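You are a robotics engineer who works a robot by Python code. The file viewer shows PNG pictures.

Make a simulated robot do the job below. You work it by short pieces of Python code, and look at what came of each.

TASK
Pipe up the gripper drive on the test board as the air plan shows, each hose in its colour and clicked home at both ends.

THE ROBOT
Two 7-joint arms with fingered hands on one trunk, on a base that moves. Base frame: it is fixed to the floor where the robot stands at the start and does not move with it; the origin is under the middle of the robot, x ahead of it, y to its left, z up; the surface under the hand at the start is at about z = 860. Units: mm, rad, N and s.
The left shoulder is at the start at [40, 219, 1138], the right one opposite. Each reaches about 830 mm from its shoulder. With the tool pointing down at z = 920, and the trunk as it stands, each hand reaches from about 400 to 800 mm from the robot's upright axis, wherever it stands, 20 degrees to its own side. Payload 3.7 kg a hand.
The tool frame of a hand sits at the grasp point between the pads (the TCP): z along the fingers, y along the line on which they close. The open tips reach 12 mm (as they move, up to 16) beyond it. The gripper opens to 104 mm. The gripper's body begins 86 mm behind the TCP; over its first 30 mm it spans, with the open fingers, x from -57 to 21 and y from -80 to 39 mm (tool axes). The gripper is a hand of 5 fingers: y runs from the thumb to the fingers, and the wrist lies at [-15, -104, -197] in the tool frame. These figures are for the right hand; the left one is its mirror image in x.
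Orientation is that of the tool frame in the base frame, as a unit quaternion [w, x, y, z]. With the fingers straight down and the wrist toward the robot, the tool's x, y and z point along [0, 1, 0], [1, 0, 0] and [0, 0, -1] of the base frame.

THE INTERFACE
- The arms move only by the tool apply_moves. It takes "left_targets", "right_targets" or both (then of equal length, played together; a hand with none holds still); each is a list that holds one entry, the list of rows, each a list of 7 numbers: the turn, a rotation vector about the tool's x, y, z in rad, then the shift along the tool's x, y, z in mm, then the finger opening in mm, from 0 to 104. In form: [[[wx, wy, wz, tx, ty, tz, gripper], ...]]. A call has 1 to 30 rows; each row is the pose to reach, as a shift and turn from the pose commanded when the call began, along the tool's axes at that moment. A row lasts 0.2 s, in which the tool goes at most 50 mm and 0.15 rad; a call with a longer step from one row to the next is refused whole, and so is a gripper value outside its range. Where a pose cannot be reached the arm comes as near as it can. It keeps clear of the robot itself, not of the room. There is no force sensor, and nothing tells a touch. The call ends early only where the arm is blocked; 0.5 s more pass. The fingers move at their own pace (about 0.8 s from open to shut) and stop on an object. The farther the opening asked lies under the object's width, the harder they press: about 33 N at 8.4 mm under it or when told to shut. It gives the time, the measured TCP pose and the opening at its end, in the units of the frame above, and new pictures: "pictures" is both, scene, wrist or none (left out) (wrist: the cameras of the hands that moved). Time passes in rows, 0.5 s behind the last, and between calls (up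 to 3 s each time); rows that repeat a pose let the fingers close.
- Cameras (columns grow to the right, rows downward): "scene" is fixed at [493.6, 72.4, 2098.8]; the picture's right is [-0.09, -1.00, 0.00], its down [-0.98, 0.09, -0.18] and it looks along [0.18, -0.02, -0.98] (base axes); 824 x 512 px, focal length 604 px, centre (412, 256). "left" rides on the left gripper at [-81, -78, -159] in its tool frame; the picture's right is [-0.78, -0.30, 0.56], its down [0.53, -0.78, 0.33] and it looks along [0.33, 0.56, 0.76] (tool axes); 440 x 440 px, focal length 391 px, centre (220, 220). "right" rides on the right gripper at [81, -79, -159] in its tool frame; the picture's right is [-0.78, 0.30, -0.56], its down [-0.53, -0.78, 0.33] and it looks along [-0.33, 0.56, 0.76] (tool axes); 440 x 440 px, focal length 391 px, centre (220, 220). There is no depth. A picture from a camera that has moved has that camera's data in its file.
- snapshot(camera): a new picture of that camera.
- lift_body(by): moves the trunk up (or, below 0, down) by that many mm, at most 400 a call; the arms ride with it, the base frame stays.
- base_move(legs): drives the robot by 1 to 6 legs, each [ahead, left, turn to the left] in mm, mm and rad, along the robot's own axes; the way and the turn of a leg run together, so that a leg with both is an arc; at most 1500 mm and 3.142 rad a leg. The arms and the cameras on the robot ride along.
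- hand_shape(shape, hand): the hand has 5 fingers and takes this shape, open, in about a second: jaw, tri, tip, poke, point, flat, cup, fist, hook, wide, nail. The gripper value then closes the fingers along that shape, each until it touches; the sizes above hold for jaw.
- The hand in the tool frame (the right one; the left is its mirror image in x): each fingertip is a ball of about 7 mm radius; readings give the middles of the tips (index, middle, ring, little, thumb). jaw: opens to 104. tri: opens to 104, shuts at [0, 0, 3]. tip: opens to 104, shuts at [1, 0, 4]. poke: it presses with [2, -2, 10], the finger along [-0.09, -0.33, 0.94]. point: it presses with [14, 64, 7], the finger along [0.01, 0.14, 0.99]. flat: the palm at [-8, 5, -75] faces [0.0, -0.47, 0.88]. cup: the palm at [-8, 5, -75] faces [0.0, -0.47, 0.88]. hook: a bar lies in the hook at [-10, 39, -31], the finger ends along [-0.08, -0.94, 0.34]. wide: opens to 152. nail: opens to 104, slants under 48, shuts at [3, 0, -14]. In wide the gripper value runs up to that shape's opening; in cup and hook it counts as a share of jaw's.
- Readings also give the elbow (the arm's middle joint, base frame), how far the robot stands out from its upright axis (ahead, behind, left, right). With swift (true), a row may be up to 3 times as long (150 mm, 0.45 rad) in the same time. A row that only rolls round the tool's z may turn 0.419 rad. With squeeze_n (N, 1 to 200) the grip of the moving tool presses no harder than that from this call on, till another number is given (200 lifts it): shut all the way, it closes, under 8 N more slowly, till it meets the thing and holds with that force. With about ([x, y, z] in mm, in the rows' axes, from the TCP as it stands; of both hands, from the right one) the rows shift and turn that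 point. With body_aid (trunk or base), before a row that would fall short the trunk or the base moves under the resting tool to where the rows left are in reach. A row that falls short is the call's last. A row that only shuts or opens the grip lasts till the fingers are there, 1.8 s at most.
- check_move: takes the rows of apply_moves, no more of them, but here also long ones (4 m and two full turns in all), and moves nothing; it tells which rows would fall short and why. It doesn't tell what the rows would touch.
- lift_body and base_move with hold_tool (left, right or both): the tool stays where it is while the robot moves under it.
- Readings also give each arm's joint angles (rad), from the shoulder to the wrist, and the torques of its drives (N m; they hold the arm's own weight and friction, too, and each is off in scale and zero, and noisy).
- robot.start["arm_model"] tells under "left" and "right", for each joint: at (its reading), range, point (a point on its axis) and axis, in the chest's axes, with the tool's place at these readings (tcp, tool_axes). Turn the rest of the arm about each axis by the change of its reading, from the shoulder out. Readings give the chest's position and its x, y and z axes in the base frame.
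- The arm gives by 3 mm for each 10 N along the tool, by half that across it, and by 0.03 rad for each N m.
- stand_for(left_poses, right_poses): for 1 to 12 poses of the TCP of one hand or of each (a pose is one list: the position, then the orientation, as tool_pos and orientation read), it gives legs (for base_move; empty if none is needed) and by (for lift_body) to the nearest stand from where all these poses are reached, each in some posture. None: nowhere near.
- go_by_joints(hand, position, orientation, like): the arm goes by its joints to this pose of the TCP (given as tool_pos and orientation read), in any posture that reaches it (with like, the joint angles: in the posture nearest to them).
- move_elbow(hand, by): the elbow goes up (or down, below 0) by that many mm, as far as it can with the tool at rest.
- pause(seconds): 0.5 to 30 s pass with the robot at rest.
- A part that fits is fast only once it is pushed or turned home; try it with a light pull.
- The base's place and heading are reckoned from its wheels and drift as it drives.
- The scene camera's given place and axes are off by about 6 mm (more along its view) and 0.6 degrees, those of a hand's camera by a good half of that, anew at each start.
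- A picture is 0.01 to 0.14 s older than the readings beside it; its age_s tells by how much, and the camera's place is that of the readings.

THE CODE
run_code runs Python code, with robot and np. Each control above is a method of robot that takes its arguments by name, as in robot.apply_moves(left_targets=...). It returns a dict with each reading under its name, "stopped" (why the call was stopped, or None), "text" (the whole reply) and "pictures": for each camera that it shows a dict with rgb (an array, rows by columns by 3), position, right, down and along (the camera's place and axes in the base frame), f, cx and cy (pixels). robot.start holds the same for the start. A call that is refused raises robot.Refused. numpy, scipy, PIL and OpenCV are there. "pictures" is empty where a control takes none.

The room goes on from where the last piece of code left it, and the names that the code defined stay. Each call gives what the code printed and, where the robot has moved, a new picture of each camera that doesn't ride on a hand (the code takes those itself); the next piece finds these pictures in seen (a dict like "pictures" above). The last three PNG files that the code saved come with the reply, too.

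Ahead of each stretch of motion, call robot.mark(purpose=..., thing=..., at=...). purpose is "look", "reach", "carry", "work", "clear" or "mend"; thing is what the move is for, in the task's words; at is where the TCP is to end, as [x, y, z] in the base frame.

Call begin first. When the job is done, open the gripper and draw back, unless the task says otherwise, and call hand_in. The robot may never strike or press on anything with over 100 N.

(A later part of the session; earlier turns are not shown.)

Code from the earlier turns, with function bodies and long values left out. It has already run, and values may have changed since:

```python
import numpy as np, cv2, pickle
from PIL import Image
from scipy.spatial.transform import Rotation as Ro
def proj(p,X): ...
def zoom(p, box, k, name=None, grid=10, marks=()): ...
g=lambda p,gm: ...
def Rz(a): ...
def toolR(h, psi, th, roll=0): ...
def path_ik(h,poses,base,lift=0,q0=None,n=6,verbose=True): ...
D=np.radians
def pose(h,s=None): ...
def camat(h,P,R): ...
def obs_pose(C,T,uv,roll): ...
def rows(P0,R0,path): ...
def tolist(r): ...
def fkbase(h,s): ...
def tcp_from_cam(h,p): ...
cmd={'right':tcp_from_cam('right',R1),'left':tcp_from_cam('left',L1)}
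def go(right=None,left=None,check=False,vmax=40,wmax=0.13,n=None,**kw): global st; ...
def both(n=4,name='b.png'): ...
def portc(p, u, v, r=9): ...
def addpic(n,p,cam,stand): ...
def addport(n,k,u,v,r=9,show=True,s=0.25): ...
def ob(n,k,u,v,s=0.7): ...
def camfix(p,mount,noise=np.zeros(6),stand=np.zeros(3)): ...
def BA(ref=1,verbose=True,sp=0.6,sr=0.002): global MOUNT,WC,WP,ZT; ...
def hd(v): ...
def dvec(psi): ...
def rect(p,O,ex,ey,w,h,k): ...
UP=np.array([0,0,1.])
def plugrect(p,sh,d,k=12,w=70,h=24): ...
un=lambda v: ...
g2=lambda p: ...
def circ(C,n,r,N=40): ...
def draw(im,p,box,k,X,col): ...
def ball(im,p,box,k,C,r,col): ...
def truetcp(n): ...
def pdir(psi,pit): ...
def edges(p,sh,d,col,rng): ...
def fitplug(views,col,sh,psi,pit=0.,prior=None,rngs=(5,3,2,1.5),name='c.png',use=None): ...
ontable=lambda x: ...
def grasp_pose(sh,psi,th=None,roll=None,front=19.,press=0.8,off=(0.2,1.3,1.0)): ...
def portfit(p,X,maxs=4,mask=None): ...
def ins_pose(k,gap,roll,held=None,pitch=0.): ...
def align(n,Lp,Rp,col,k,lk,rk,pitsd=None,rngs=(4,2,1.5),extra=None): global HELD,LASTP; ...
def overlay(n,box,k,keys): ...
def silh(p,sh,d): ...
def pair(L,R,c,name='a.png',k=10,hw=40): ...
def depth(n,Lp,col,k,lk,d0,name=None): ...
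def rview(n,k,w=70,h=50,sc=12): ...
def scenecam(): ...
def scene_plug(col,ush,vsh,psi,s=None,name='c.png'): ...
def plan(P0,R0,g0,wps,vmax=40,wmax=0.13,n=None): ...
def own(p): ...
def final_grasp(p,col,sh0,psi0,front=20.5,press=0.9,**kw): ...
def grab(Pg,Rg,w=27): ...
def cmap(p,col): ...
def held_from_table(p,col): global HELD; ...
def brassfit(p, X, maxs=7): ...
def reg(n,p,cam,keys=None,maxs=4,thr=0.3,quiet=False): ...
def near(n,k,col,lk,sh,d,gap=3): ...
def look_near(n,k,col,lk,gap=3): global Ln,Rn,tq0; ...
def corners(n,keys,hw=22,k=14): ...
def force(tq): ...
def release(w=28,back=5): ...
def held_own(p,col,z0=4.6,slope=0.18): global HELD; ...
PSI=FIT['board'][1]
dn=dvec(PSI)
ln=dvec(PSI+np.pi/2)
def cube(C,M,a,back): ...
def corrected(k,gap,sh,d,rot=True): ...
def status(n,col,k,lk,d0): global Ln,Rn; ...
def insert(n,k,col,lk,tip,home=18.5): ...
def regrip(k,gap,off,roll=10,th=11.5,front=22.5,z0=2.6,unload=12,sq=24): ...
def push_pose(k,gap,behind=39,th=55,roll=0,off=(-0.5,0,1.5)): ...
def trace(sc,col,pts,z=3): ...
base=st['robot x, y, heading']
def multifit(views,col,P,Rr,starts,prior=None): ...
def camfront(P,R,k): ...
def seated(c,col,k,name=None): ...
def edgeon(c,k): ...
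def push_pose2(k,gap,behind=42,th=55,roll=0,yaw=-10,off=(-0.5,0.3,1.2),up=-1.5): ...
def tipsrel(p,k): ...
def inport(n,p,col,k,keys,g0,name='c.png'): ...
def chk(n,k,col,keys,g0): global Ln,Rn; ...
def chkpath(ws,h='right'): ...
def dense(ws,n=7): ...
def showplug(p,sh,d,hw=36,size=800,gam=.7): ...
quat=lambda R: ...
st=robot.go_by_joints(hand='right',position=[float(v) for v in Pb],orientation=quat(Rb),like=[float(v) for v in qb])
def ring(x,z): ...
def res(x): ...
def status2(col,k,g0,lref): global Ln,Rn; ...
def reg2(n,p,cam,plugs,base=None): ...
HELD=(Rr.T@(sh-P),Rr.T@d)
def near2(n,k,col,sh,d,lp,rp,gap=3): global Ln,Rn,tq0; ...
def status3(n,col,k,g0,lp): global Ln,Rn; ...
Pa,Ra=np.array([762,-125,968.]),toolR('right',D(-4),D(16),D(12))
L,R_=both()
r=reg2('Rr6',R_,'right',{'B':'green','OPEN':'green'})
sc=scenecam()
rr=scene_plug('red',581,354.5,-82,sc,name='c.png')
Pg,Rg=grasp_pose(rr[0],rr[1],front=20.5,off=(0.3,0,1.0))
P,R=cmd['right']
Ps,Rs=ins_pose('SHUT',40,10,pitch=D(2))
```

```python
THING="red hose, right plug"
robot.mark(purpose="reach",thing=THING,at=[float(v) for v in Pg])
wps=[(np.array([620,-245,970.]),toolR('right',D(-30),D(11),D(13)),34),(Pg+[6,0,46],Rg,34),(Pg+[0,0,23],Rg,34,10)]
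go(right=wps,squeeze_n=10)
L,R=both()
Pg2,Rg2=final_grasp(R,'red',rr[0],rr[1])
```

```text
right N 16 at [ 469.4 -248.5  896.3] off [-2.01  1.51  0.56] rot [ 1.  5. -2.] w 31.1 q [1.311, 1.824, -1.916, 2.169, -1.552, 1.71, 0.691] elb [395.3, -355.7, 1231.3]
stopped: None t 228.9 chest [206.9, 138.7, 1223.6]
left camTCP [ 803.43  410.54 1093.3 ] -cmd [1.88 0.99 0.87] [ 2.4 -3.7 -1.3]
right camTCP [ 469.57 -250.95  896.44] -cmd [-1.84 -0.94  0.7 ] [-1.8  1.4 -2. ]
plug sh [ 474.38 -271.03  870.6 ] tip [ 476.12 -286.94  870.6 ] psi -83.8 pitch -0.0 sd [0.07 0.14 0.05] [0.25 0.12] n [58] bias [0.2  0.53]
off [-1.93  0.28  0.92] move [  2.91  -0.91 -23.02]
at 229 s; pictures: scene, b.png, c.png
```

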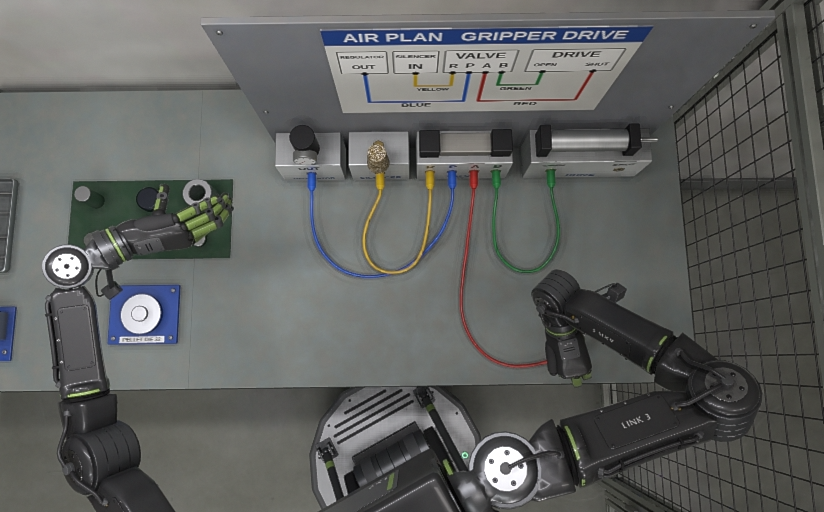

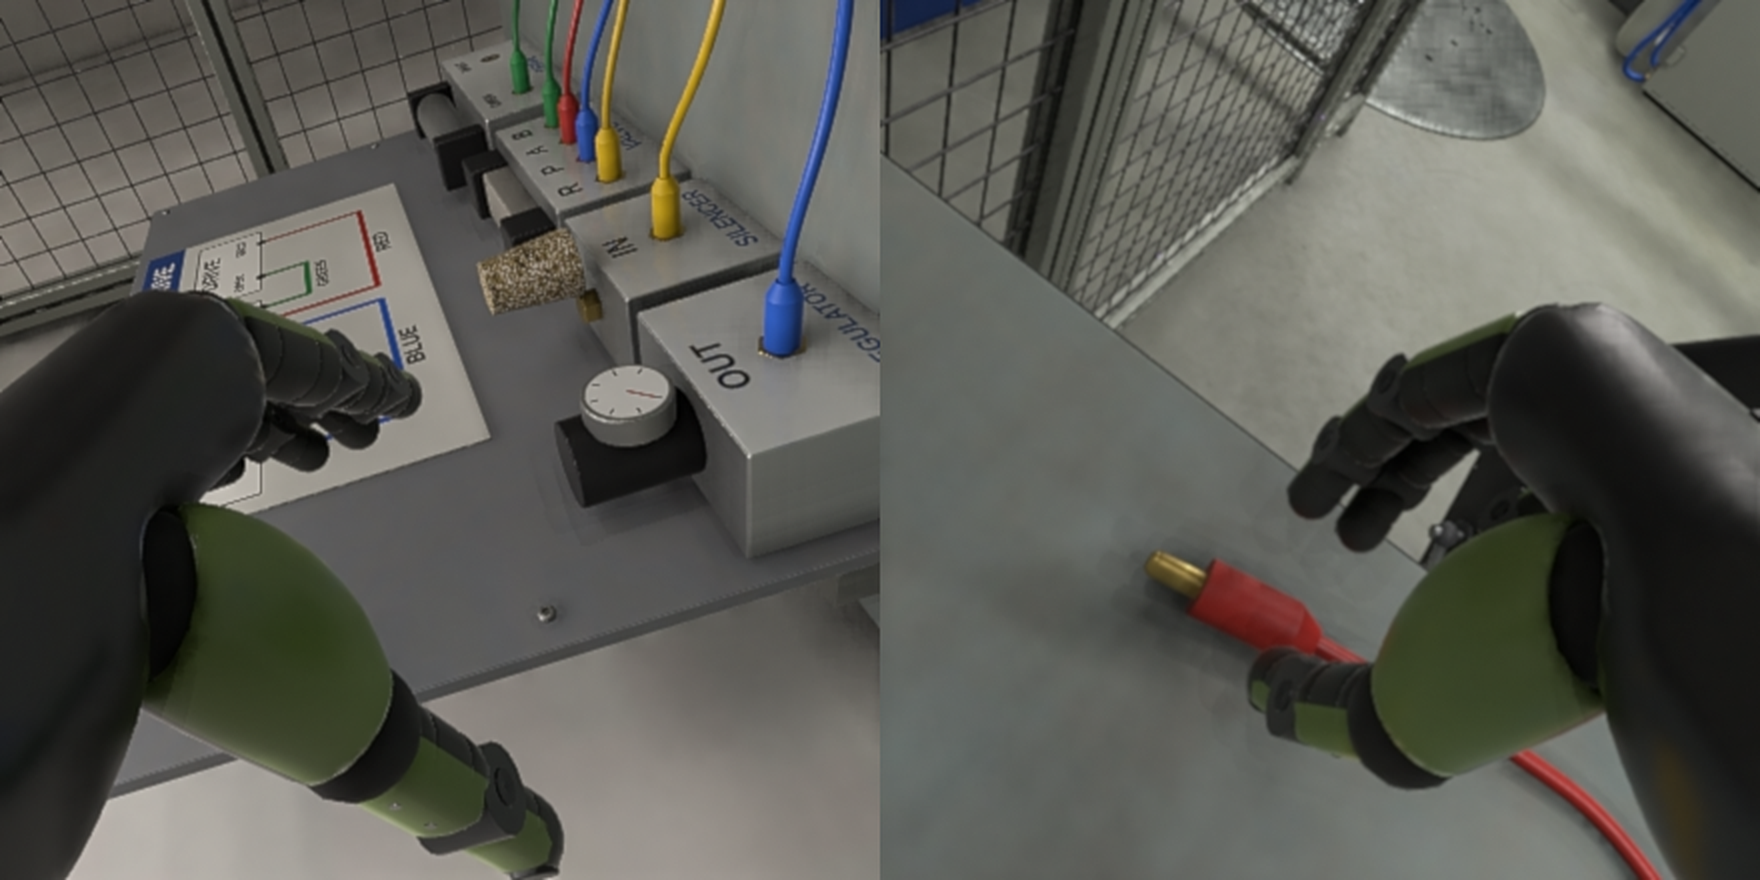

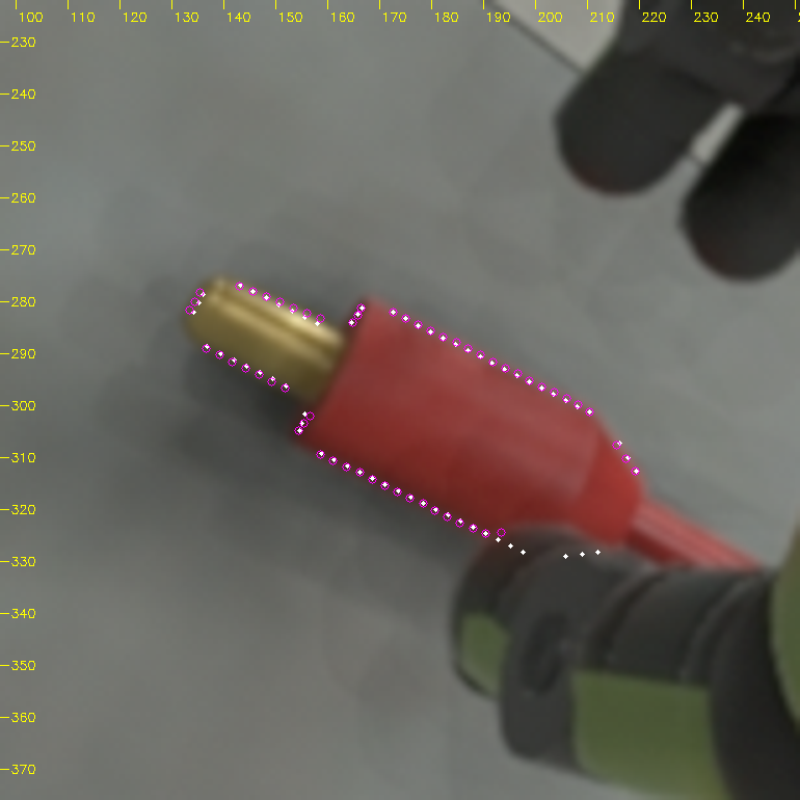

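```python
grab(Pg2+[-1,0,0],Rg2)
L,R=both();held_from_table(R,'red')
Ps,Rs=ins_pose('SHUT',40,8,pitch=D(2));P,Rc=cmd['right']
print(camfront(Ps+56*dn,Rs,'SHUT'))
wps=[(P+[0,0,8],Rc,0,4),(P+[8,-6,38],Rc,0,14),(np.array([570,-335,945.]),toolR('right',D(-48),D(10),D(4)),0),(np.array([680,-378,940.]),toolR('right',D(-18),D(11),D(7)),0),(Ps-16*dn+[0,0,10],Rs,0),(Ps,Rs,0,11)]
go(right=wps+[(Ps+65*dn,Rs,0)],check=True,vmax=34)
path_ik('right',[w[:2] for w in wps]+[(Ps+60*dn,Rs),push_pose2('SHUT',5,yaw=-10,roll=5)],base,87,st['right_joint angles']);
```

```text
right N 5 at [ 473.9 -249.6  874.6] off [0.57 1.31 1.88] rot [ 1. -4.  0.] w 26.3 q [1.279, 1.775, -1.96, 2.124, -1.574, 1.623, 0.693] elb [411.6, -353.0, 1230.9]
stopped: None t 230.3 chest [207.0, 139.0, 1223.6]
[[8.3, 20.0, 4.2], [-8.8, 21.1, 3.9], [-24.2, -6.8, -55.8], [-36.6, -7.8, -62.3], [1.0, -22.3, 2.5]]
right N 2 at [ 473.9 -250.1  874.1] off [0.57 0.81 1.38] rot [ 1. -4.  2.] w 14.7 q [1.278, 1.773, -1.962, 2.119, -1.573, 1.623, 0.689] elb [407.8, -349.8, 1230.0]
stopped: None t 232.5 chest [206.8, 139.1, 1223.6]
[[8.0, 12.1, 4.1], [-9.7, 12.4, 2.4], [-25.1, -5.7, -64.6], [-37.4, -6.6, -70.5], [-0.6, -13.4, 2.1]]
left camTCP [ 803.37  411.08 1093.23] -cmd [1.82 1.54 0.8 ] [ 2.2 -3.7 -1. ]
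right camTCP [ 472.28 -251.15  873.95] -cmd [-1.05 -0.24  1.23] [-0.7 -2.3  2.5]
plug sh [ 477.1  -271.63  870.6 ] tip [ 479.77 -287.4   870.6 ] psi -80.4 pitch 0.0 sd [0.07 0.14 0.05] [0.31 0.11] n [50] bias [0.46 0.36]
held [20.42 -1.83  6.97] [ 0.98 -0.06  0.17]
48.42322842940952
21 every row is in reach
right fingertips at the last pose, as now bent (base frame): [[832.0, -405.0, 910.0], [815.0, -403.0, 908.0], [787.0, -390.0, 973.0], [775.0, -388.0, 976.0], [827.0, -379.0, 914.0]]
right [ 473. -251.  881.] err 0 0.00 q [ 0.28  1.8  -1.1   2.12 -1.45  1.42  0.67] elb [ 447. -335. 1280.] wr [ 584. -189. 1065.]
right [ 481. -257.  911.] err 0 0.00 q [-0.07  1.97 -0.81  2.14 -1.3   1.3   0.58] elb [ 467. -310. 1334.] wr [ 592. -195. 1095.]
right [ 570. -335.  945.] err 0 0.00 q [ 0.08  2.12 -0.94  2.07 -1.61  1.18 -0.  ] elb [ 439. -301. 1377.] wr [ 605. -238. 1143.]
right [ 680. -378.  940.] err 0 0.00 q [ 0.04  2.03 -0.87  1.79 -1.79  0.99 -0.54] elb [ 451. -310. 1352.] wr [ 655. -285. 1142.]
right [ 744. -386.  924.] err 0 0.00 q [-0.11  1.9  -0.65  1.56 -1.8   0.95 -0.8 ] elb [ 474. -315. 1312.] wr [ 701. -303. 1128.]
right [ 760. -387.  914.] err 0 0.00 q [-0.22  1.84 -0.5   1.48 -1.82  0.98 -0.84] elb [ 482. -316. 1292.] wr [ 717. -304. 1118.]
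right [ 820. -392.  914.] err 0 0.00 q [-0.86  1.95 -0.01  1.17 -1.54  0.9  -1.  ] elb [ 539. -277. 1286.] wr [ 777. -309. 1118.]
right [ 788. -388.  911.] err 0 0.00 q [-0.34  1.71 -0.55  1.71 -2.82  1.1   0.48] elb [ 479. -325. 1249.] wr [ 648. -253. 1020.]
at 233 s; pictures: scene, b.png
```

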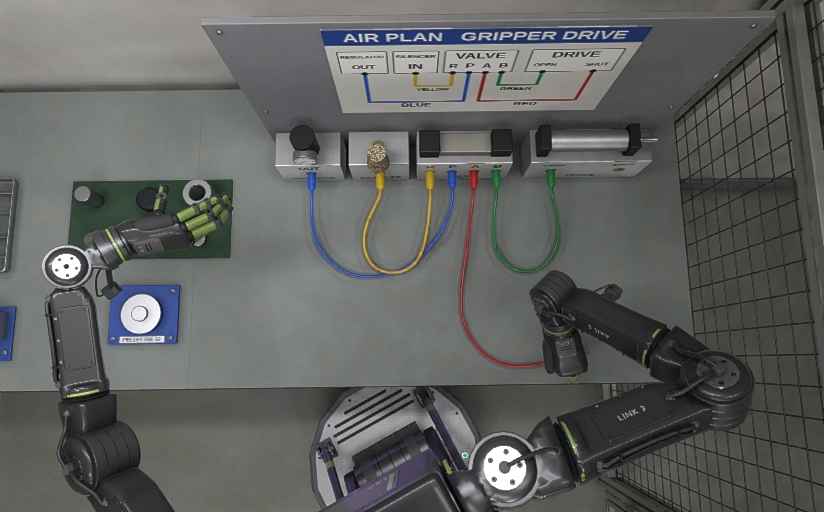

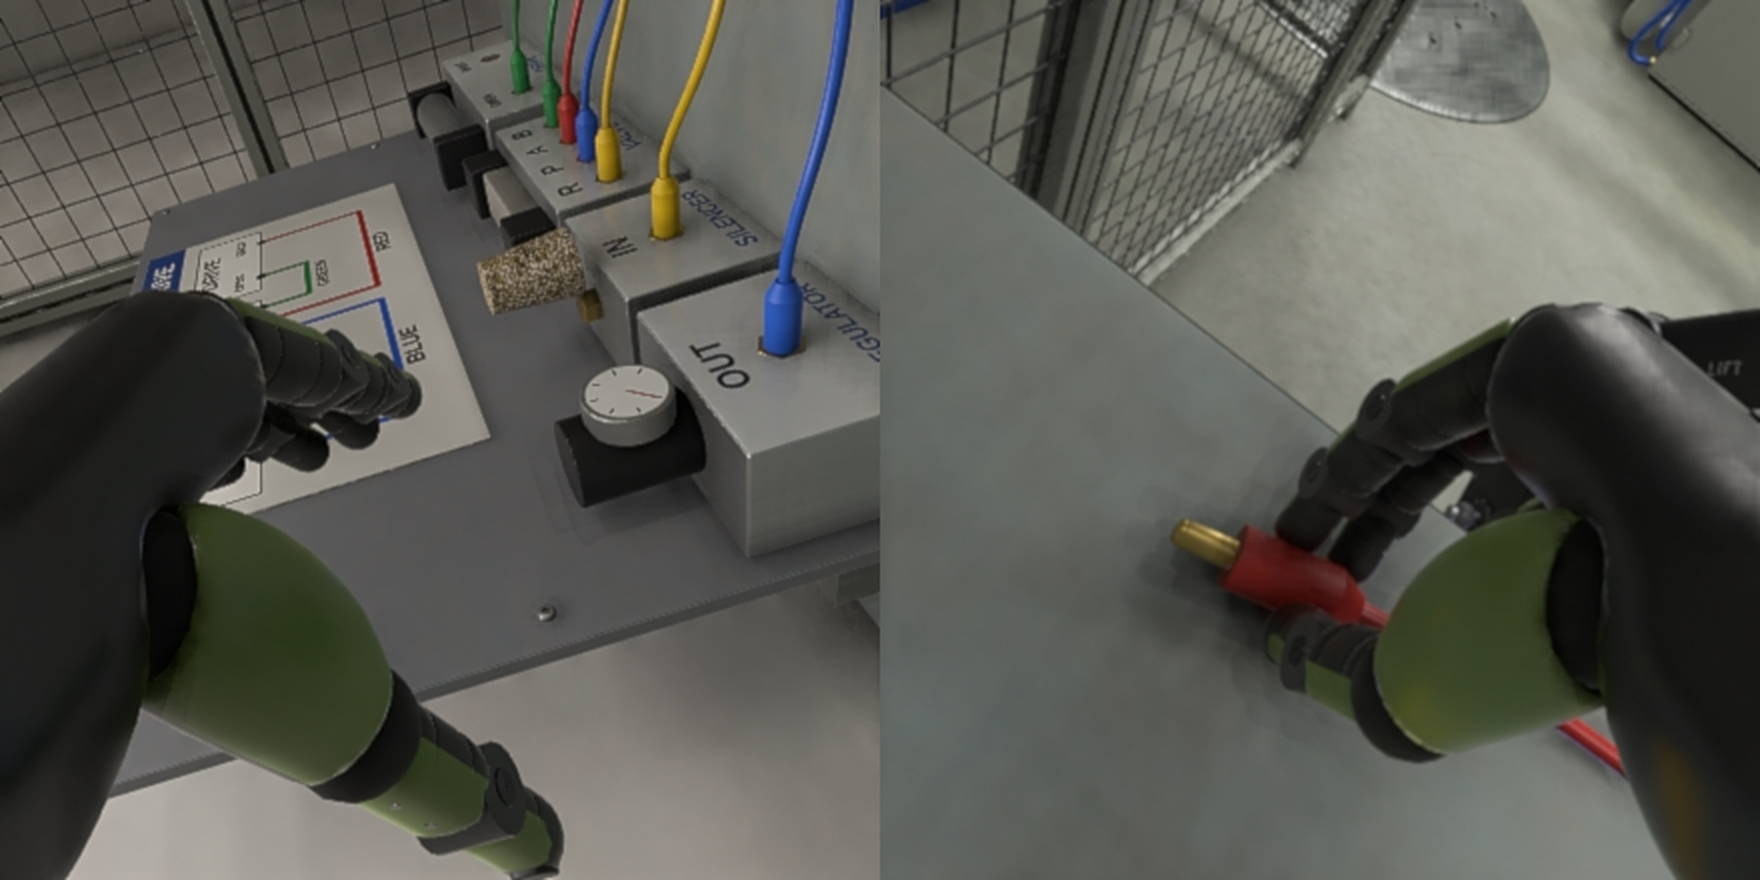

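```python
Ps,Rs=ins_pose('SHUT',33,8,pitch=D(2))
robot.mark(purpose="carry",thing=THING+" to SHUT",at=[float(v) for v in Ps])
wps=[(P+[0,0,8],Rc,0,4),(P+[8,-6,38],Rc,0,14),(np.array([570,-335,950.]),toolR('right',D(-48),D(10),D(4)),0),(np.array([680,-378,950.]),toolR('right',D(-18),D(11),D(7)),0),(Ps-18*dn+[0,0,12],Rs,0),(Ps,Rs,0,11)]
go(right=wps,vmax=32)
L,R=both(5);print(st['right_fingertips'])
l=reg2('Lr7',L,'left',{'OUT':'blue','P':'blue','B':'green','OPEN':'green'});r=reg('Rr7',R,'right',['SHUT'],maxs=6,thr=0.35)
print(brassfit(l,WP['SHUT']))
```

```text
right N 19 at [ 766.1 -387.7  913.8] off [-1.24 -0.25 -0.51] rot [-0.  1.  0.] w 14.4 q [1.232, 1.648, -1.611, 1.463, -2.066, 1.26, -0.962] elb [448.8, -339.2, 1226.2]
stopped: None t 236.9 chest [208.8, 137.5, 1223.8]
left camTCP [ 803.57  410.87 1093.17] -cmd [2.02 1.33 0.74] [ 2.4 -3.5 -1.1]
right camTCP [ 766.75 -389.05  913.08] -cmd [-0.59 -1.6  -1.24] [-0.1 -4.   2.3]
[[8.0, 12.1, 4.1], [-9.7, 12.4, 2.4], [-25.2, -4.2, -65.8], [-37.7, -6.0, -70.5], [1.5, -13.3, 2.0]]
  Lr7 OUT shift [-0.76 -0.3 ] mm [-0.24 -0.5   0.52]
  Lr7 P shift [-0.45 -1.19] mm [-1.72 -0.8   0.24]
  Lr7 B shift [-0.59 -1.19] mm [-1.98 -0.85  0.51]
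  Lr7 OPEN shift [-0.58 -0.83] mm [-1.64 -0.67  0.71]
Lr7 corr [ 0.11 -0.24 -0.43  0.12  0.4   2.34] cost 2.0
  Rr7 SHUT [ 82.69 237.86] q 0.22 shift [ 1.76 -1.52] flat
Rr7 ports ['SHUT'] corr [ 0.39  0.72 -0.18  0.71 -0.34  0.14] cost 0.5
(array([244.76,  29.26]), np.float64(0.09308830391460787), array([0.23, 0.39]))
at 237 s; pictures: scene, b.png
```

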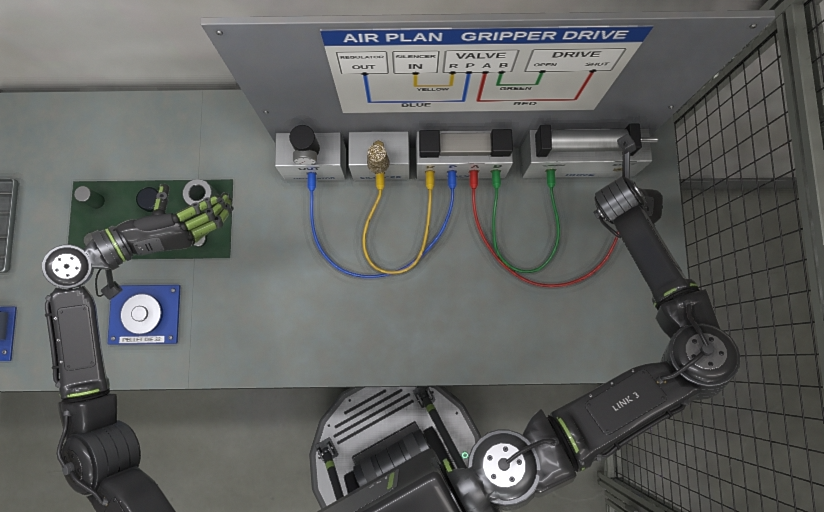

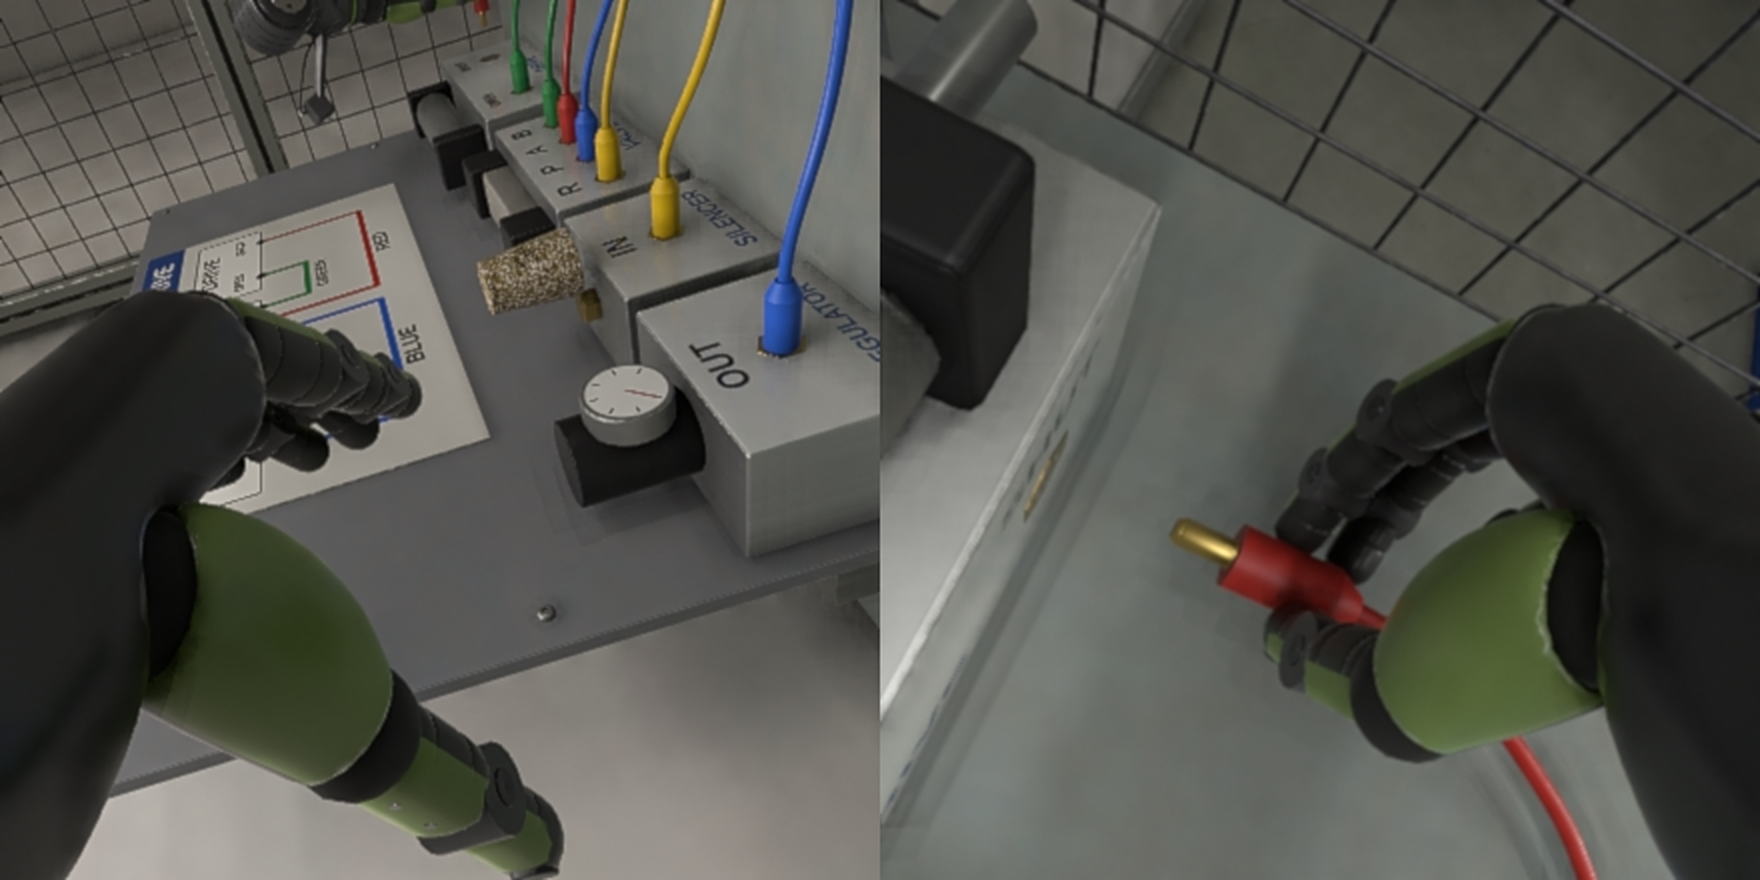

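```python
def pin(l,k):
    # turn the left camera a hair so that port k falls on its seen place
    uv,q,s=brassfit(l,WP[k],2);print('pin',uv,q,s);l=dict(l);l['cx']=l['cx']+s[0];l['cy']=l['cy']+s[1];return l,uv
l,uvS=pin(l,'SHUT');print(proj(l,WP['SHUT']))
P,Rr=truetcp('Rr7');d_=Rr@HELD[1]
sh,psi,pit=fitplug([r,l],'red',P+Rr@HELD[0],np.arctan2(d_[1],d_[0]),np.arcsin(d_[2]),prior=lambda x:[(x[4]-np.arcsin(d_[2]))/.03],rngs=(3,2,1.5));d=pdir(psi,pit);tip=sh+16*d-WP['SHUT']
print('held',Rr.T@(sh-P),Rr.T@d,'| tip gap %.1f left %.2f up %.2f | yaw %.1f pitch %.1f'%(-tip@dn,tip@ln,tip[2],np.degrees(psi-PSI),np.degrees(pit)),P-cmd['right'][0])
Image.fromarray(overlay('Rr7',[50,195,120,285],9,['SHUT'])).save('a.png')
```

```text
pin [244.76  29.26] 0.09308830391460787 [0.23 0.39]
[244.76  29.26]
plug sh [ 789.25 -388.74  910.22] tip [ 805.17 -390.24  910.6 ] psi -5.4 pitch 1.4 sd [0.14 0.08 0.23] [0.46 1.28] n [49, 31] bias [ 0.09 -0.3  -0.28 -0.03]
held [20.89 -1.89  7.29] [ 0.98 -0.04  0.18] | tip gap 32.5 left -0.85 up -1.19 | yaw -0.8 pitch 1.4 [-0.13 -0.75 -1.46]
at 237 s; pictures: c.png, a.png
```

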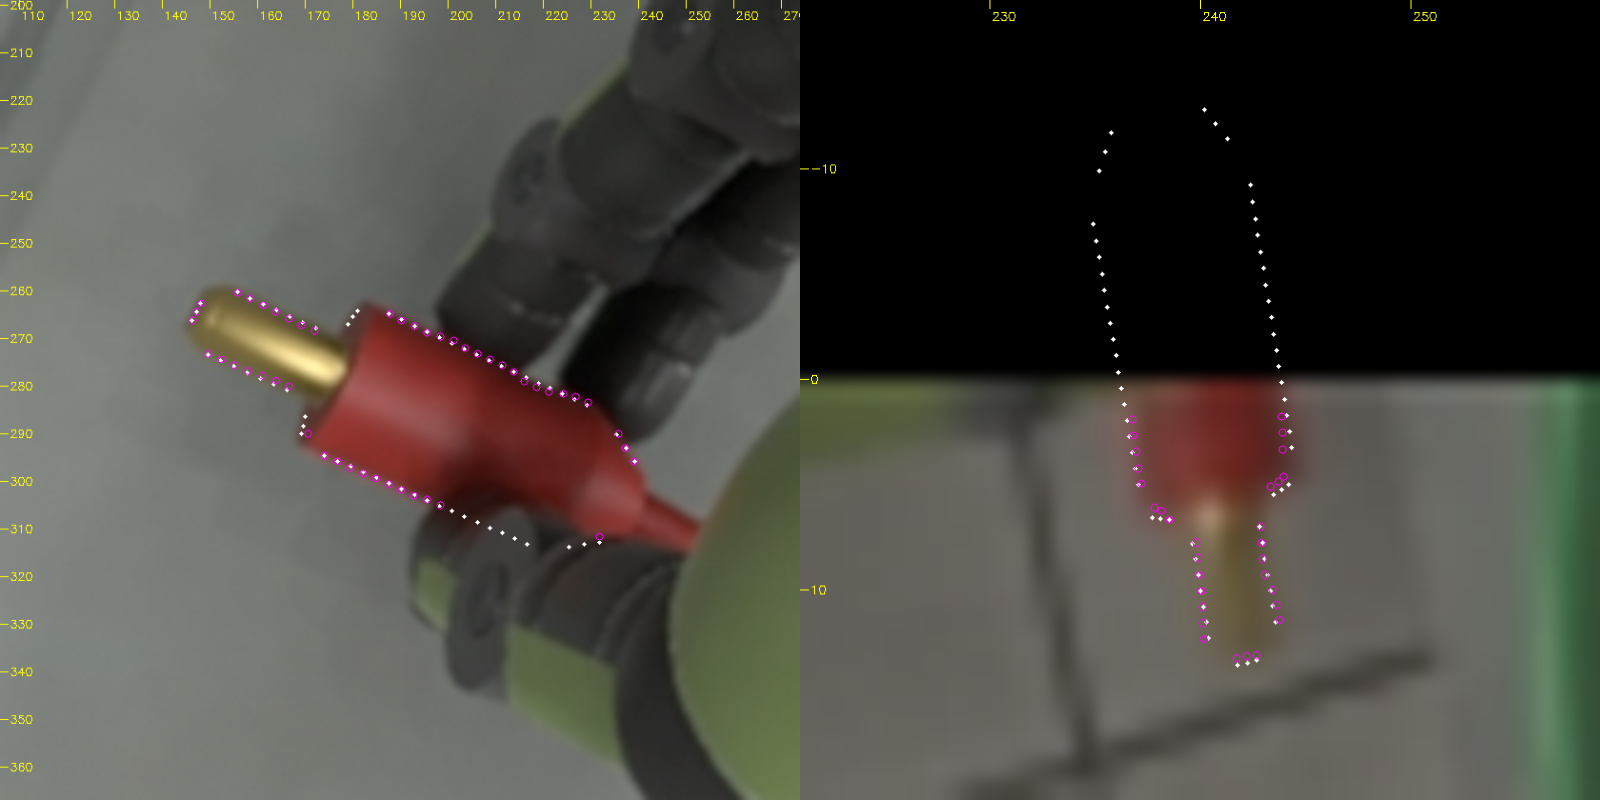

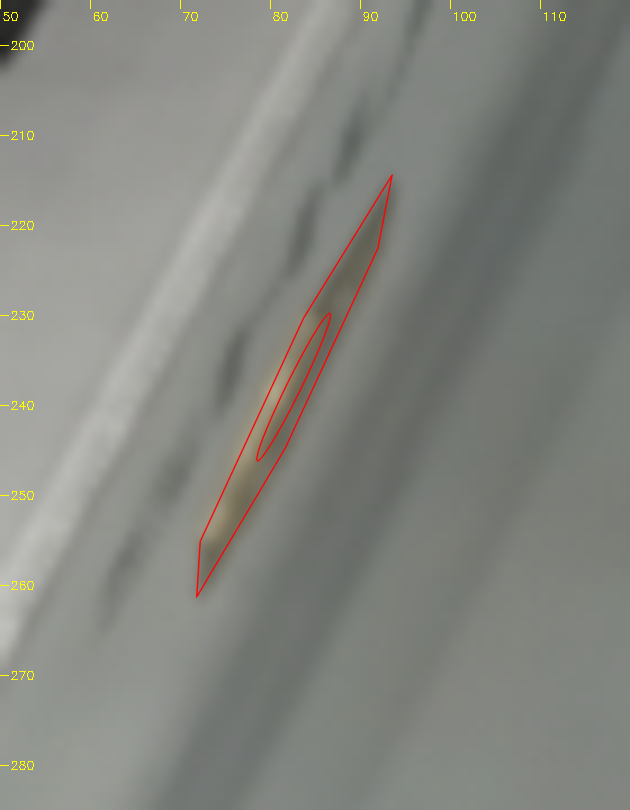

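```python
HELD=(Rr.T@(sh-P),Rr.T@d);R7=dict(r);l7=dict(l)
THING="red hose plug";AIM=pdir(PSI+D(0.3),D(2.0))
P1,R1_=corrected('SHUT',3,sh+0.2*ln+0.2*UP,d)
robot.mark(purpose="work",thing=THING+" into SHUT",at=[float(v) for v in P1+19*dn])
go(right=[(P1-12*dn,R1_,0,14),(P1,R1_,0,7)])
tq0=np.array(st['right_joint torques']);Ln,Rn=both(5)
l=dict(l7,rgb=Ln['rgb']);r,P,Rr=own(Rn);d=Rr@HELD[1]
sh,psi,pit=fitplug([r,l],'red',P+Rr@HELD[0],np.arctan2(d[1],d[0]),np.arcsin(d[2]),prior=lambda x:[(x[4]-np.arcsin(d[2]))/.03],rngs=(3,2,1.5));d=pdir(psi,pit);tip=sh+16*d-WP['SHUT']
print('held',Rr.T@(sh-P),'| tip gap %.1f left %.2f up %.2f | yaw %.1f pitch %.1f'%(-tip@dn,tip@ln,tip[2],np.degrees(psi-PSI),np.degrees(pit)),'tcp-cmd',P-cmd['right'][0])
t_=P+Rr@(HELD[0]+16*HELD[1])-WP['SHUT'];print('dead reckoned %.1f %.2f %.2f'%(-t_@dn,t_@ln,t_[2]))
def ortho(p,z,k='SHUT',sc=10):
    a=np.arange(-25,45,1/sc);b=np.arange(-110,-30,1/sc);A,Bb=np.meshgrid(a,b)
    X=WP[k]+A[...,None]*dn+Bb[...,None]*ln;X[...,2]=z;uv=proj(p,X.reshape(-1,3)).reshape(*A.shape,2)-.5
    im=cv2.remap(g(p,.8)['rgb'],uv[...,0].astype(np.float32),uv[...,1].astype(np.float32),cv2.INTER_CUBIC).copy()
    for v in range(0,800,100): cv2.line(im,(0,v),(25,v),(255,255,0),1)
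    return im
Image.fromarray(np.hstack([ortho(R7,955),ortho(r,955)])).save('a.png')
```

```text
right N 5 at [ 797.1 -390.4  913.3] off [ 0.34 -0.53 -1.59] rot [ 3.  0. -2.] w 14.4 q [1.236, 1.569, -1.59, 1.335, -2.056, 1.244, -1.023] elb [468.7, -329.4, 1215.9]
stopped: None t 239.0 chest [208.9, 137.6, 1223.8]
left camTCP [ 803.57  410.87 1093.17] -cmd [2.02 1.33 0.74] [ 2.4 -3.5 -1.1]
right camTCP [ 796.56 -391.21  913.86] -cmd [-0.2  -1.34 -1.03] [ 2.9 -1.6 -2.3]
plug sh [ 818.15 -390.91  911.36] tip [ 834.09 -392.17  912.07] psi -4.5 pitch 2.6 sd [0.13 0.07 0.19] [0.36 0.83] n [50, 47] bias [-0.   -0.29 -0.05  0.03]
held [20.21 -1.97  6.9 ] | tip gap 3.6 left -0.46 up 0.28 | yaw 0.1 pitch 2.6 tcp-cmd [ 0.07 -0.93 -1.31]
dead reckoned 2.8 -0.54 -0.19
at 239 s; pictures: scene, b.png, c.png, a.png
```

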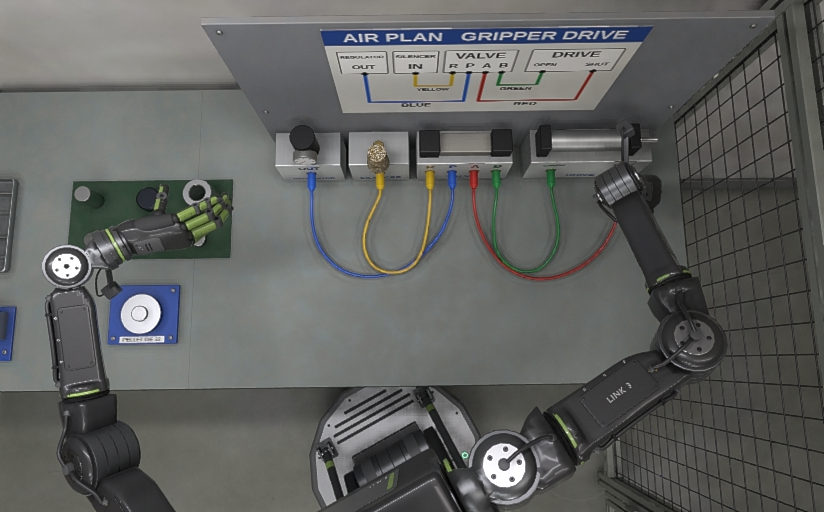

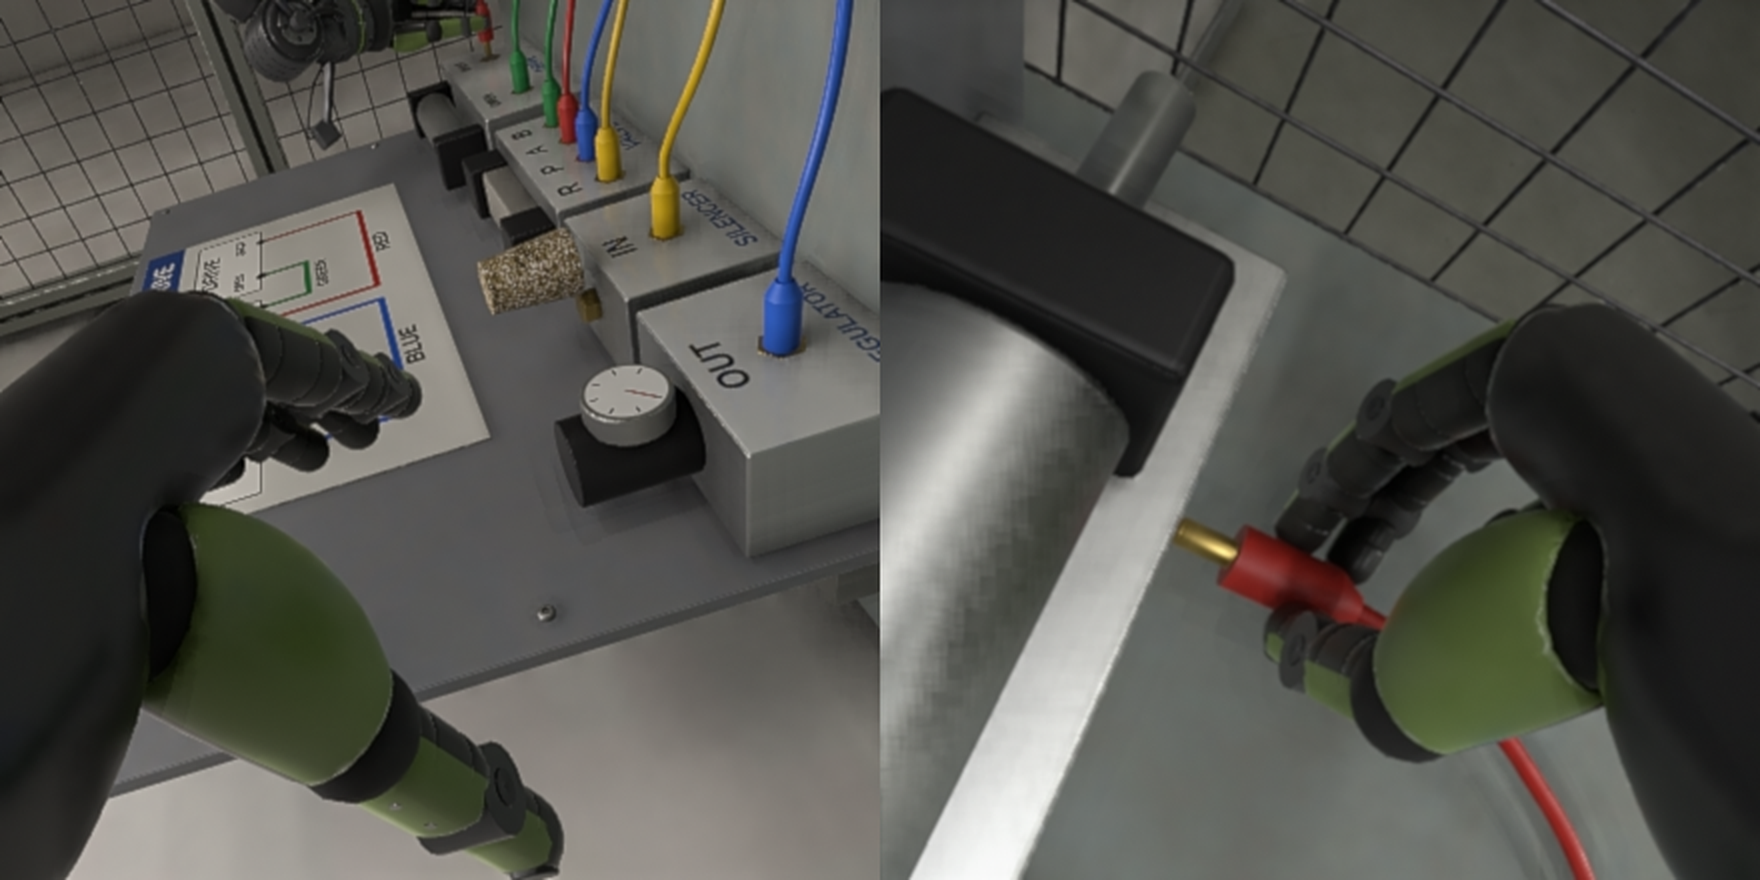

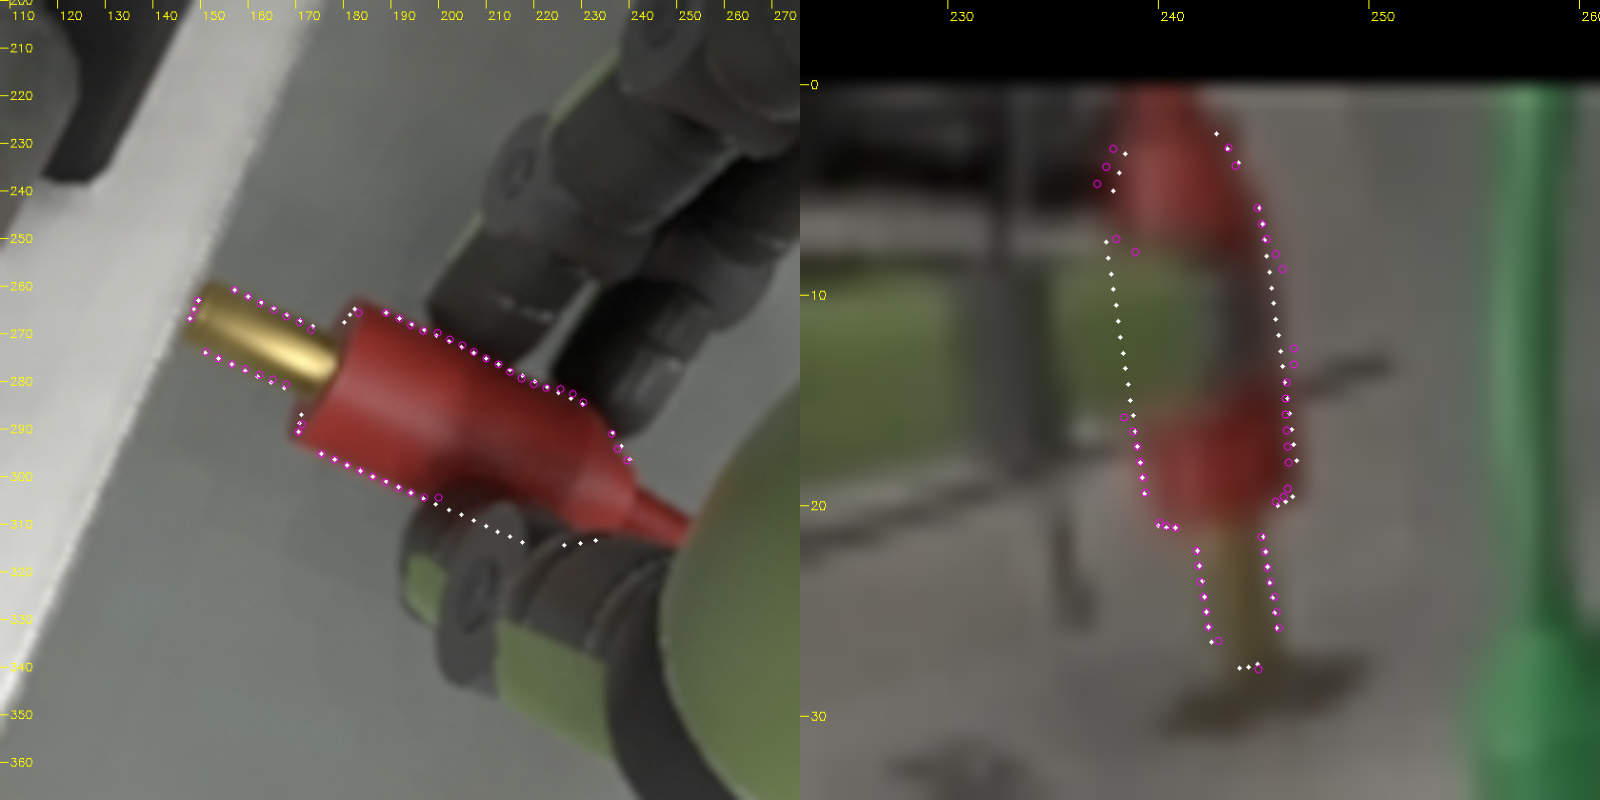

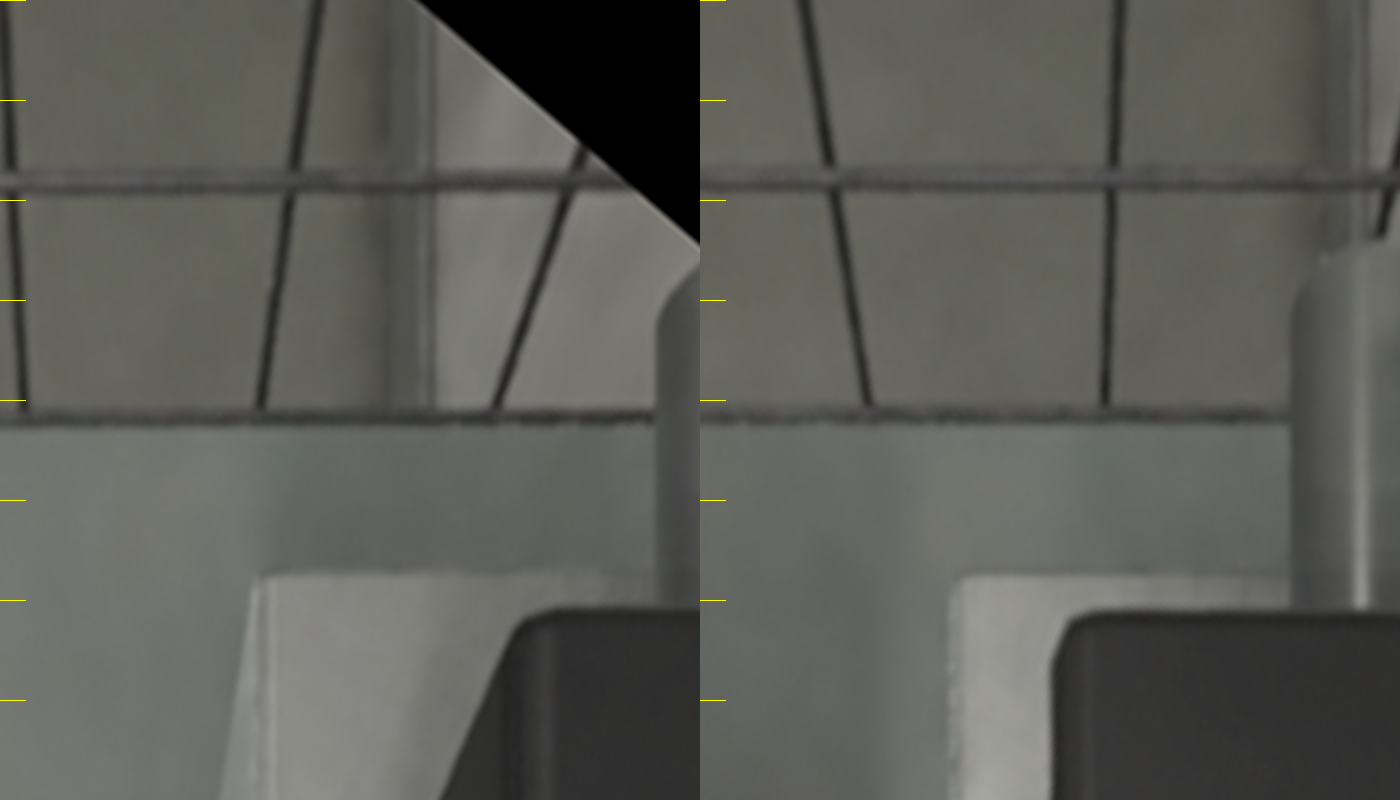

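```python
P,R=cmd['right'];cc=0.6*ln-0.3*UP
go(right=[(P+cc+0.6*dn,R,0,1.5),(P+cc+11.5*dn,R,0,3)])
F=status3('r8','red','SHUT',10.5,{'OUT':'blue','P':'blue','B':'green','OPEN':'green'})
```

```text
right N 6 at [ 804.3 -390.3  914.5] off [-3.97 -0.1  -0.09] rot [ 2.  5. -4.] w 14.4 q [1.237, 1.534, -1.581, 1.278, -2.049, 1.25, -1.051] elb [480.6, -325.5, 1214.4]
stopped: None t 240.5 chest [206.6, 138.1, 1224.1]
left camTCP [ 803.2   410.51 1093.42] -cmd [1.65 0.96 0.99] [ 2.3 -3.8 -1.5]
right camTCP [ 806.65 -392.59  915.02] -cmd [-1.62 -2.39  0.44] [ 1.8  0.6 -4.4]
  Lr8 OUT shift [-0.98 -0.24] mm [-0.19 -0.56  0.7 ]
  Lr8 P shift [-0.74 -0.92] mm [-1.44 -0.82  0.74]
  Lr8 B shift [-0.74 -1.17] mm [-2.01 -0.92  0.75]
  Lr8 OPEN shift [-0.6 -0.9] mm [-1.77 -0.71  0.71]
Lr8 corr [ 0.07 -0.22 -0.54  0.26  0.57  2.39] cost 1.8
tips [8.0, 12.1, 4.1] [-9.7, 12.4, 2.4] [0.1, -13.4, 1.7] F [4.9 0.2 1. ] TCP to face 32.1 cam front 35.3
at 241 s; pictures: scene, b.png, a.png
```

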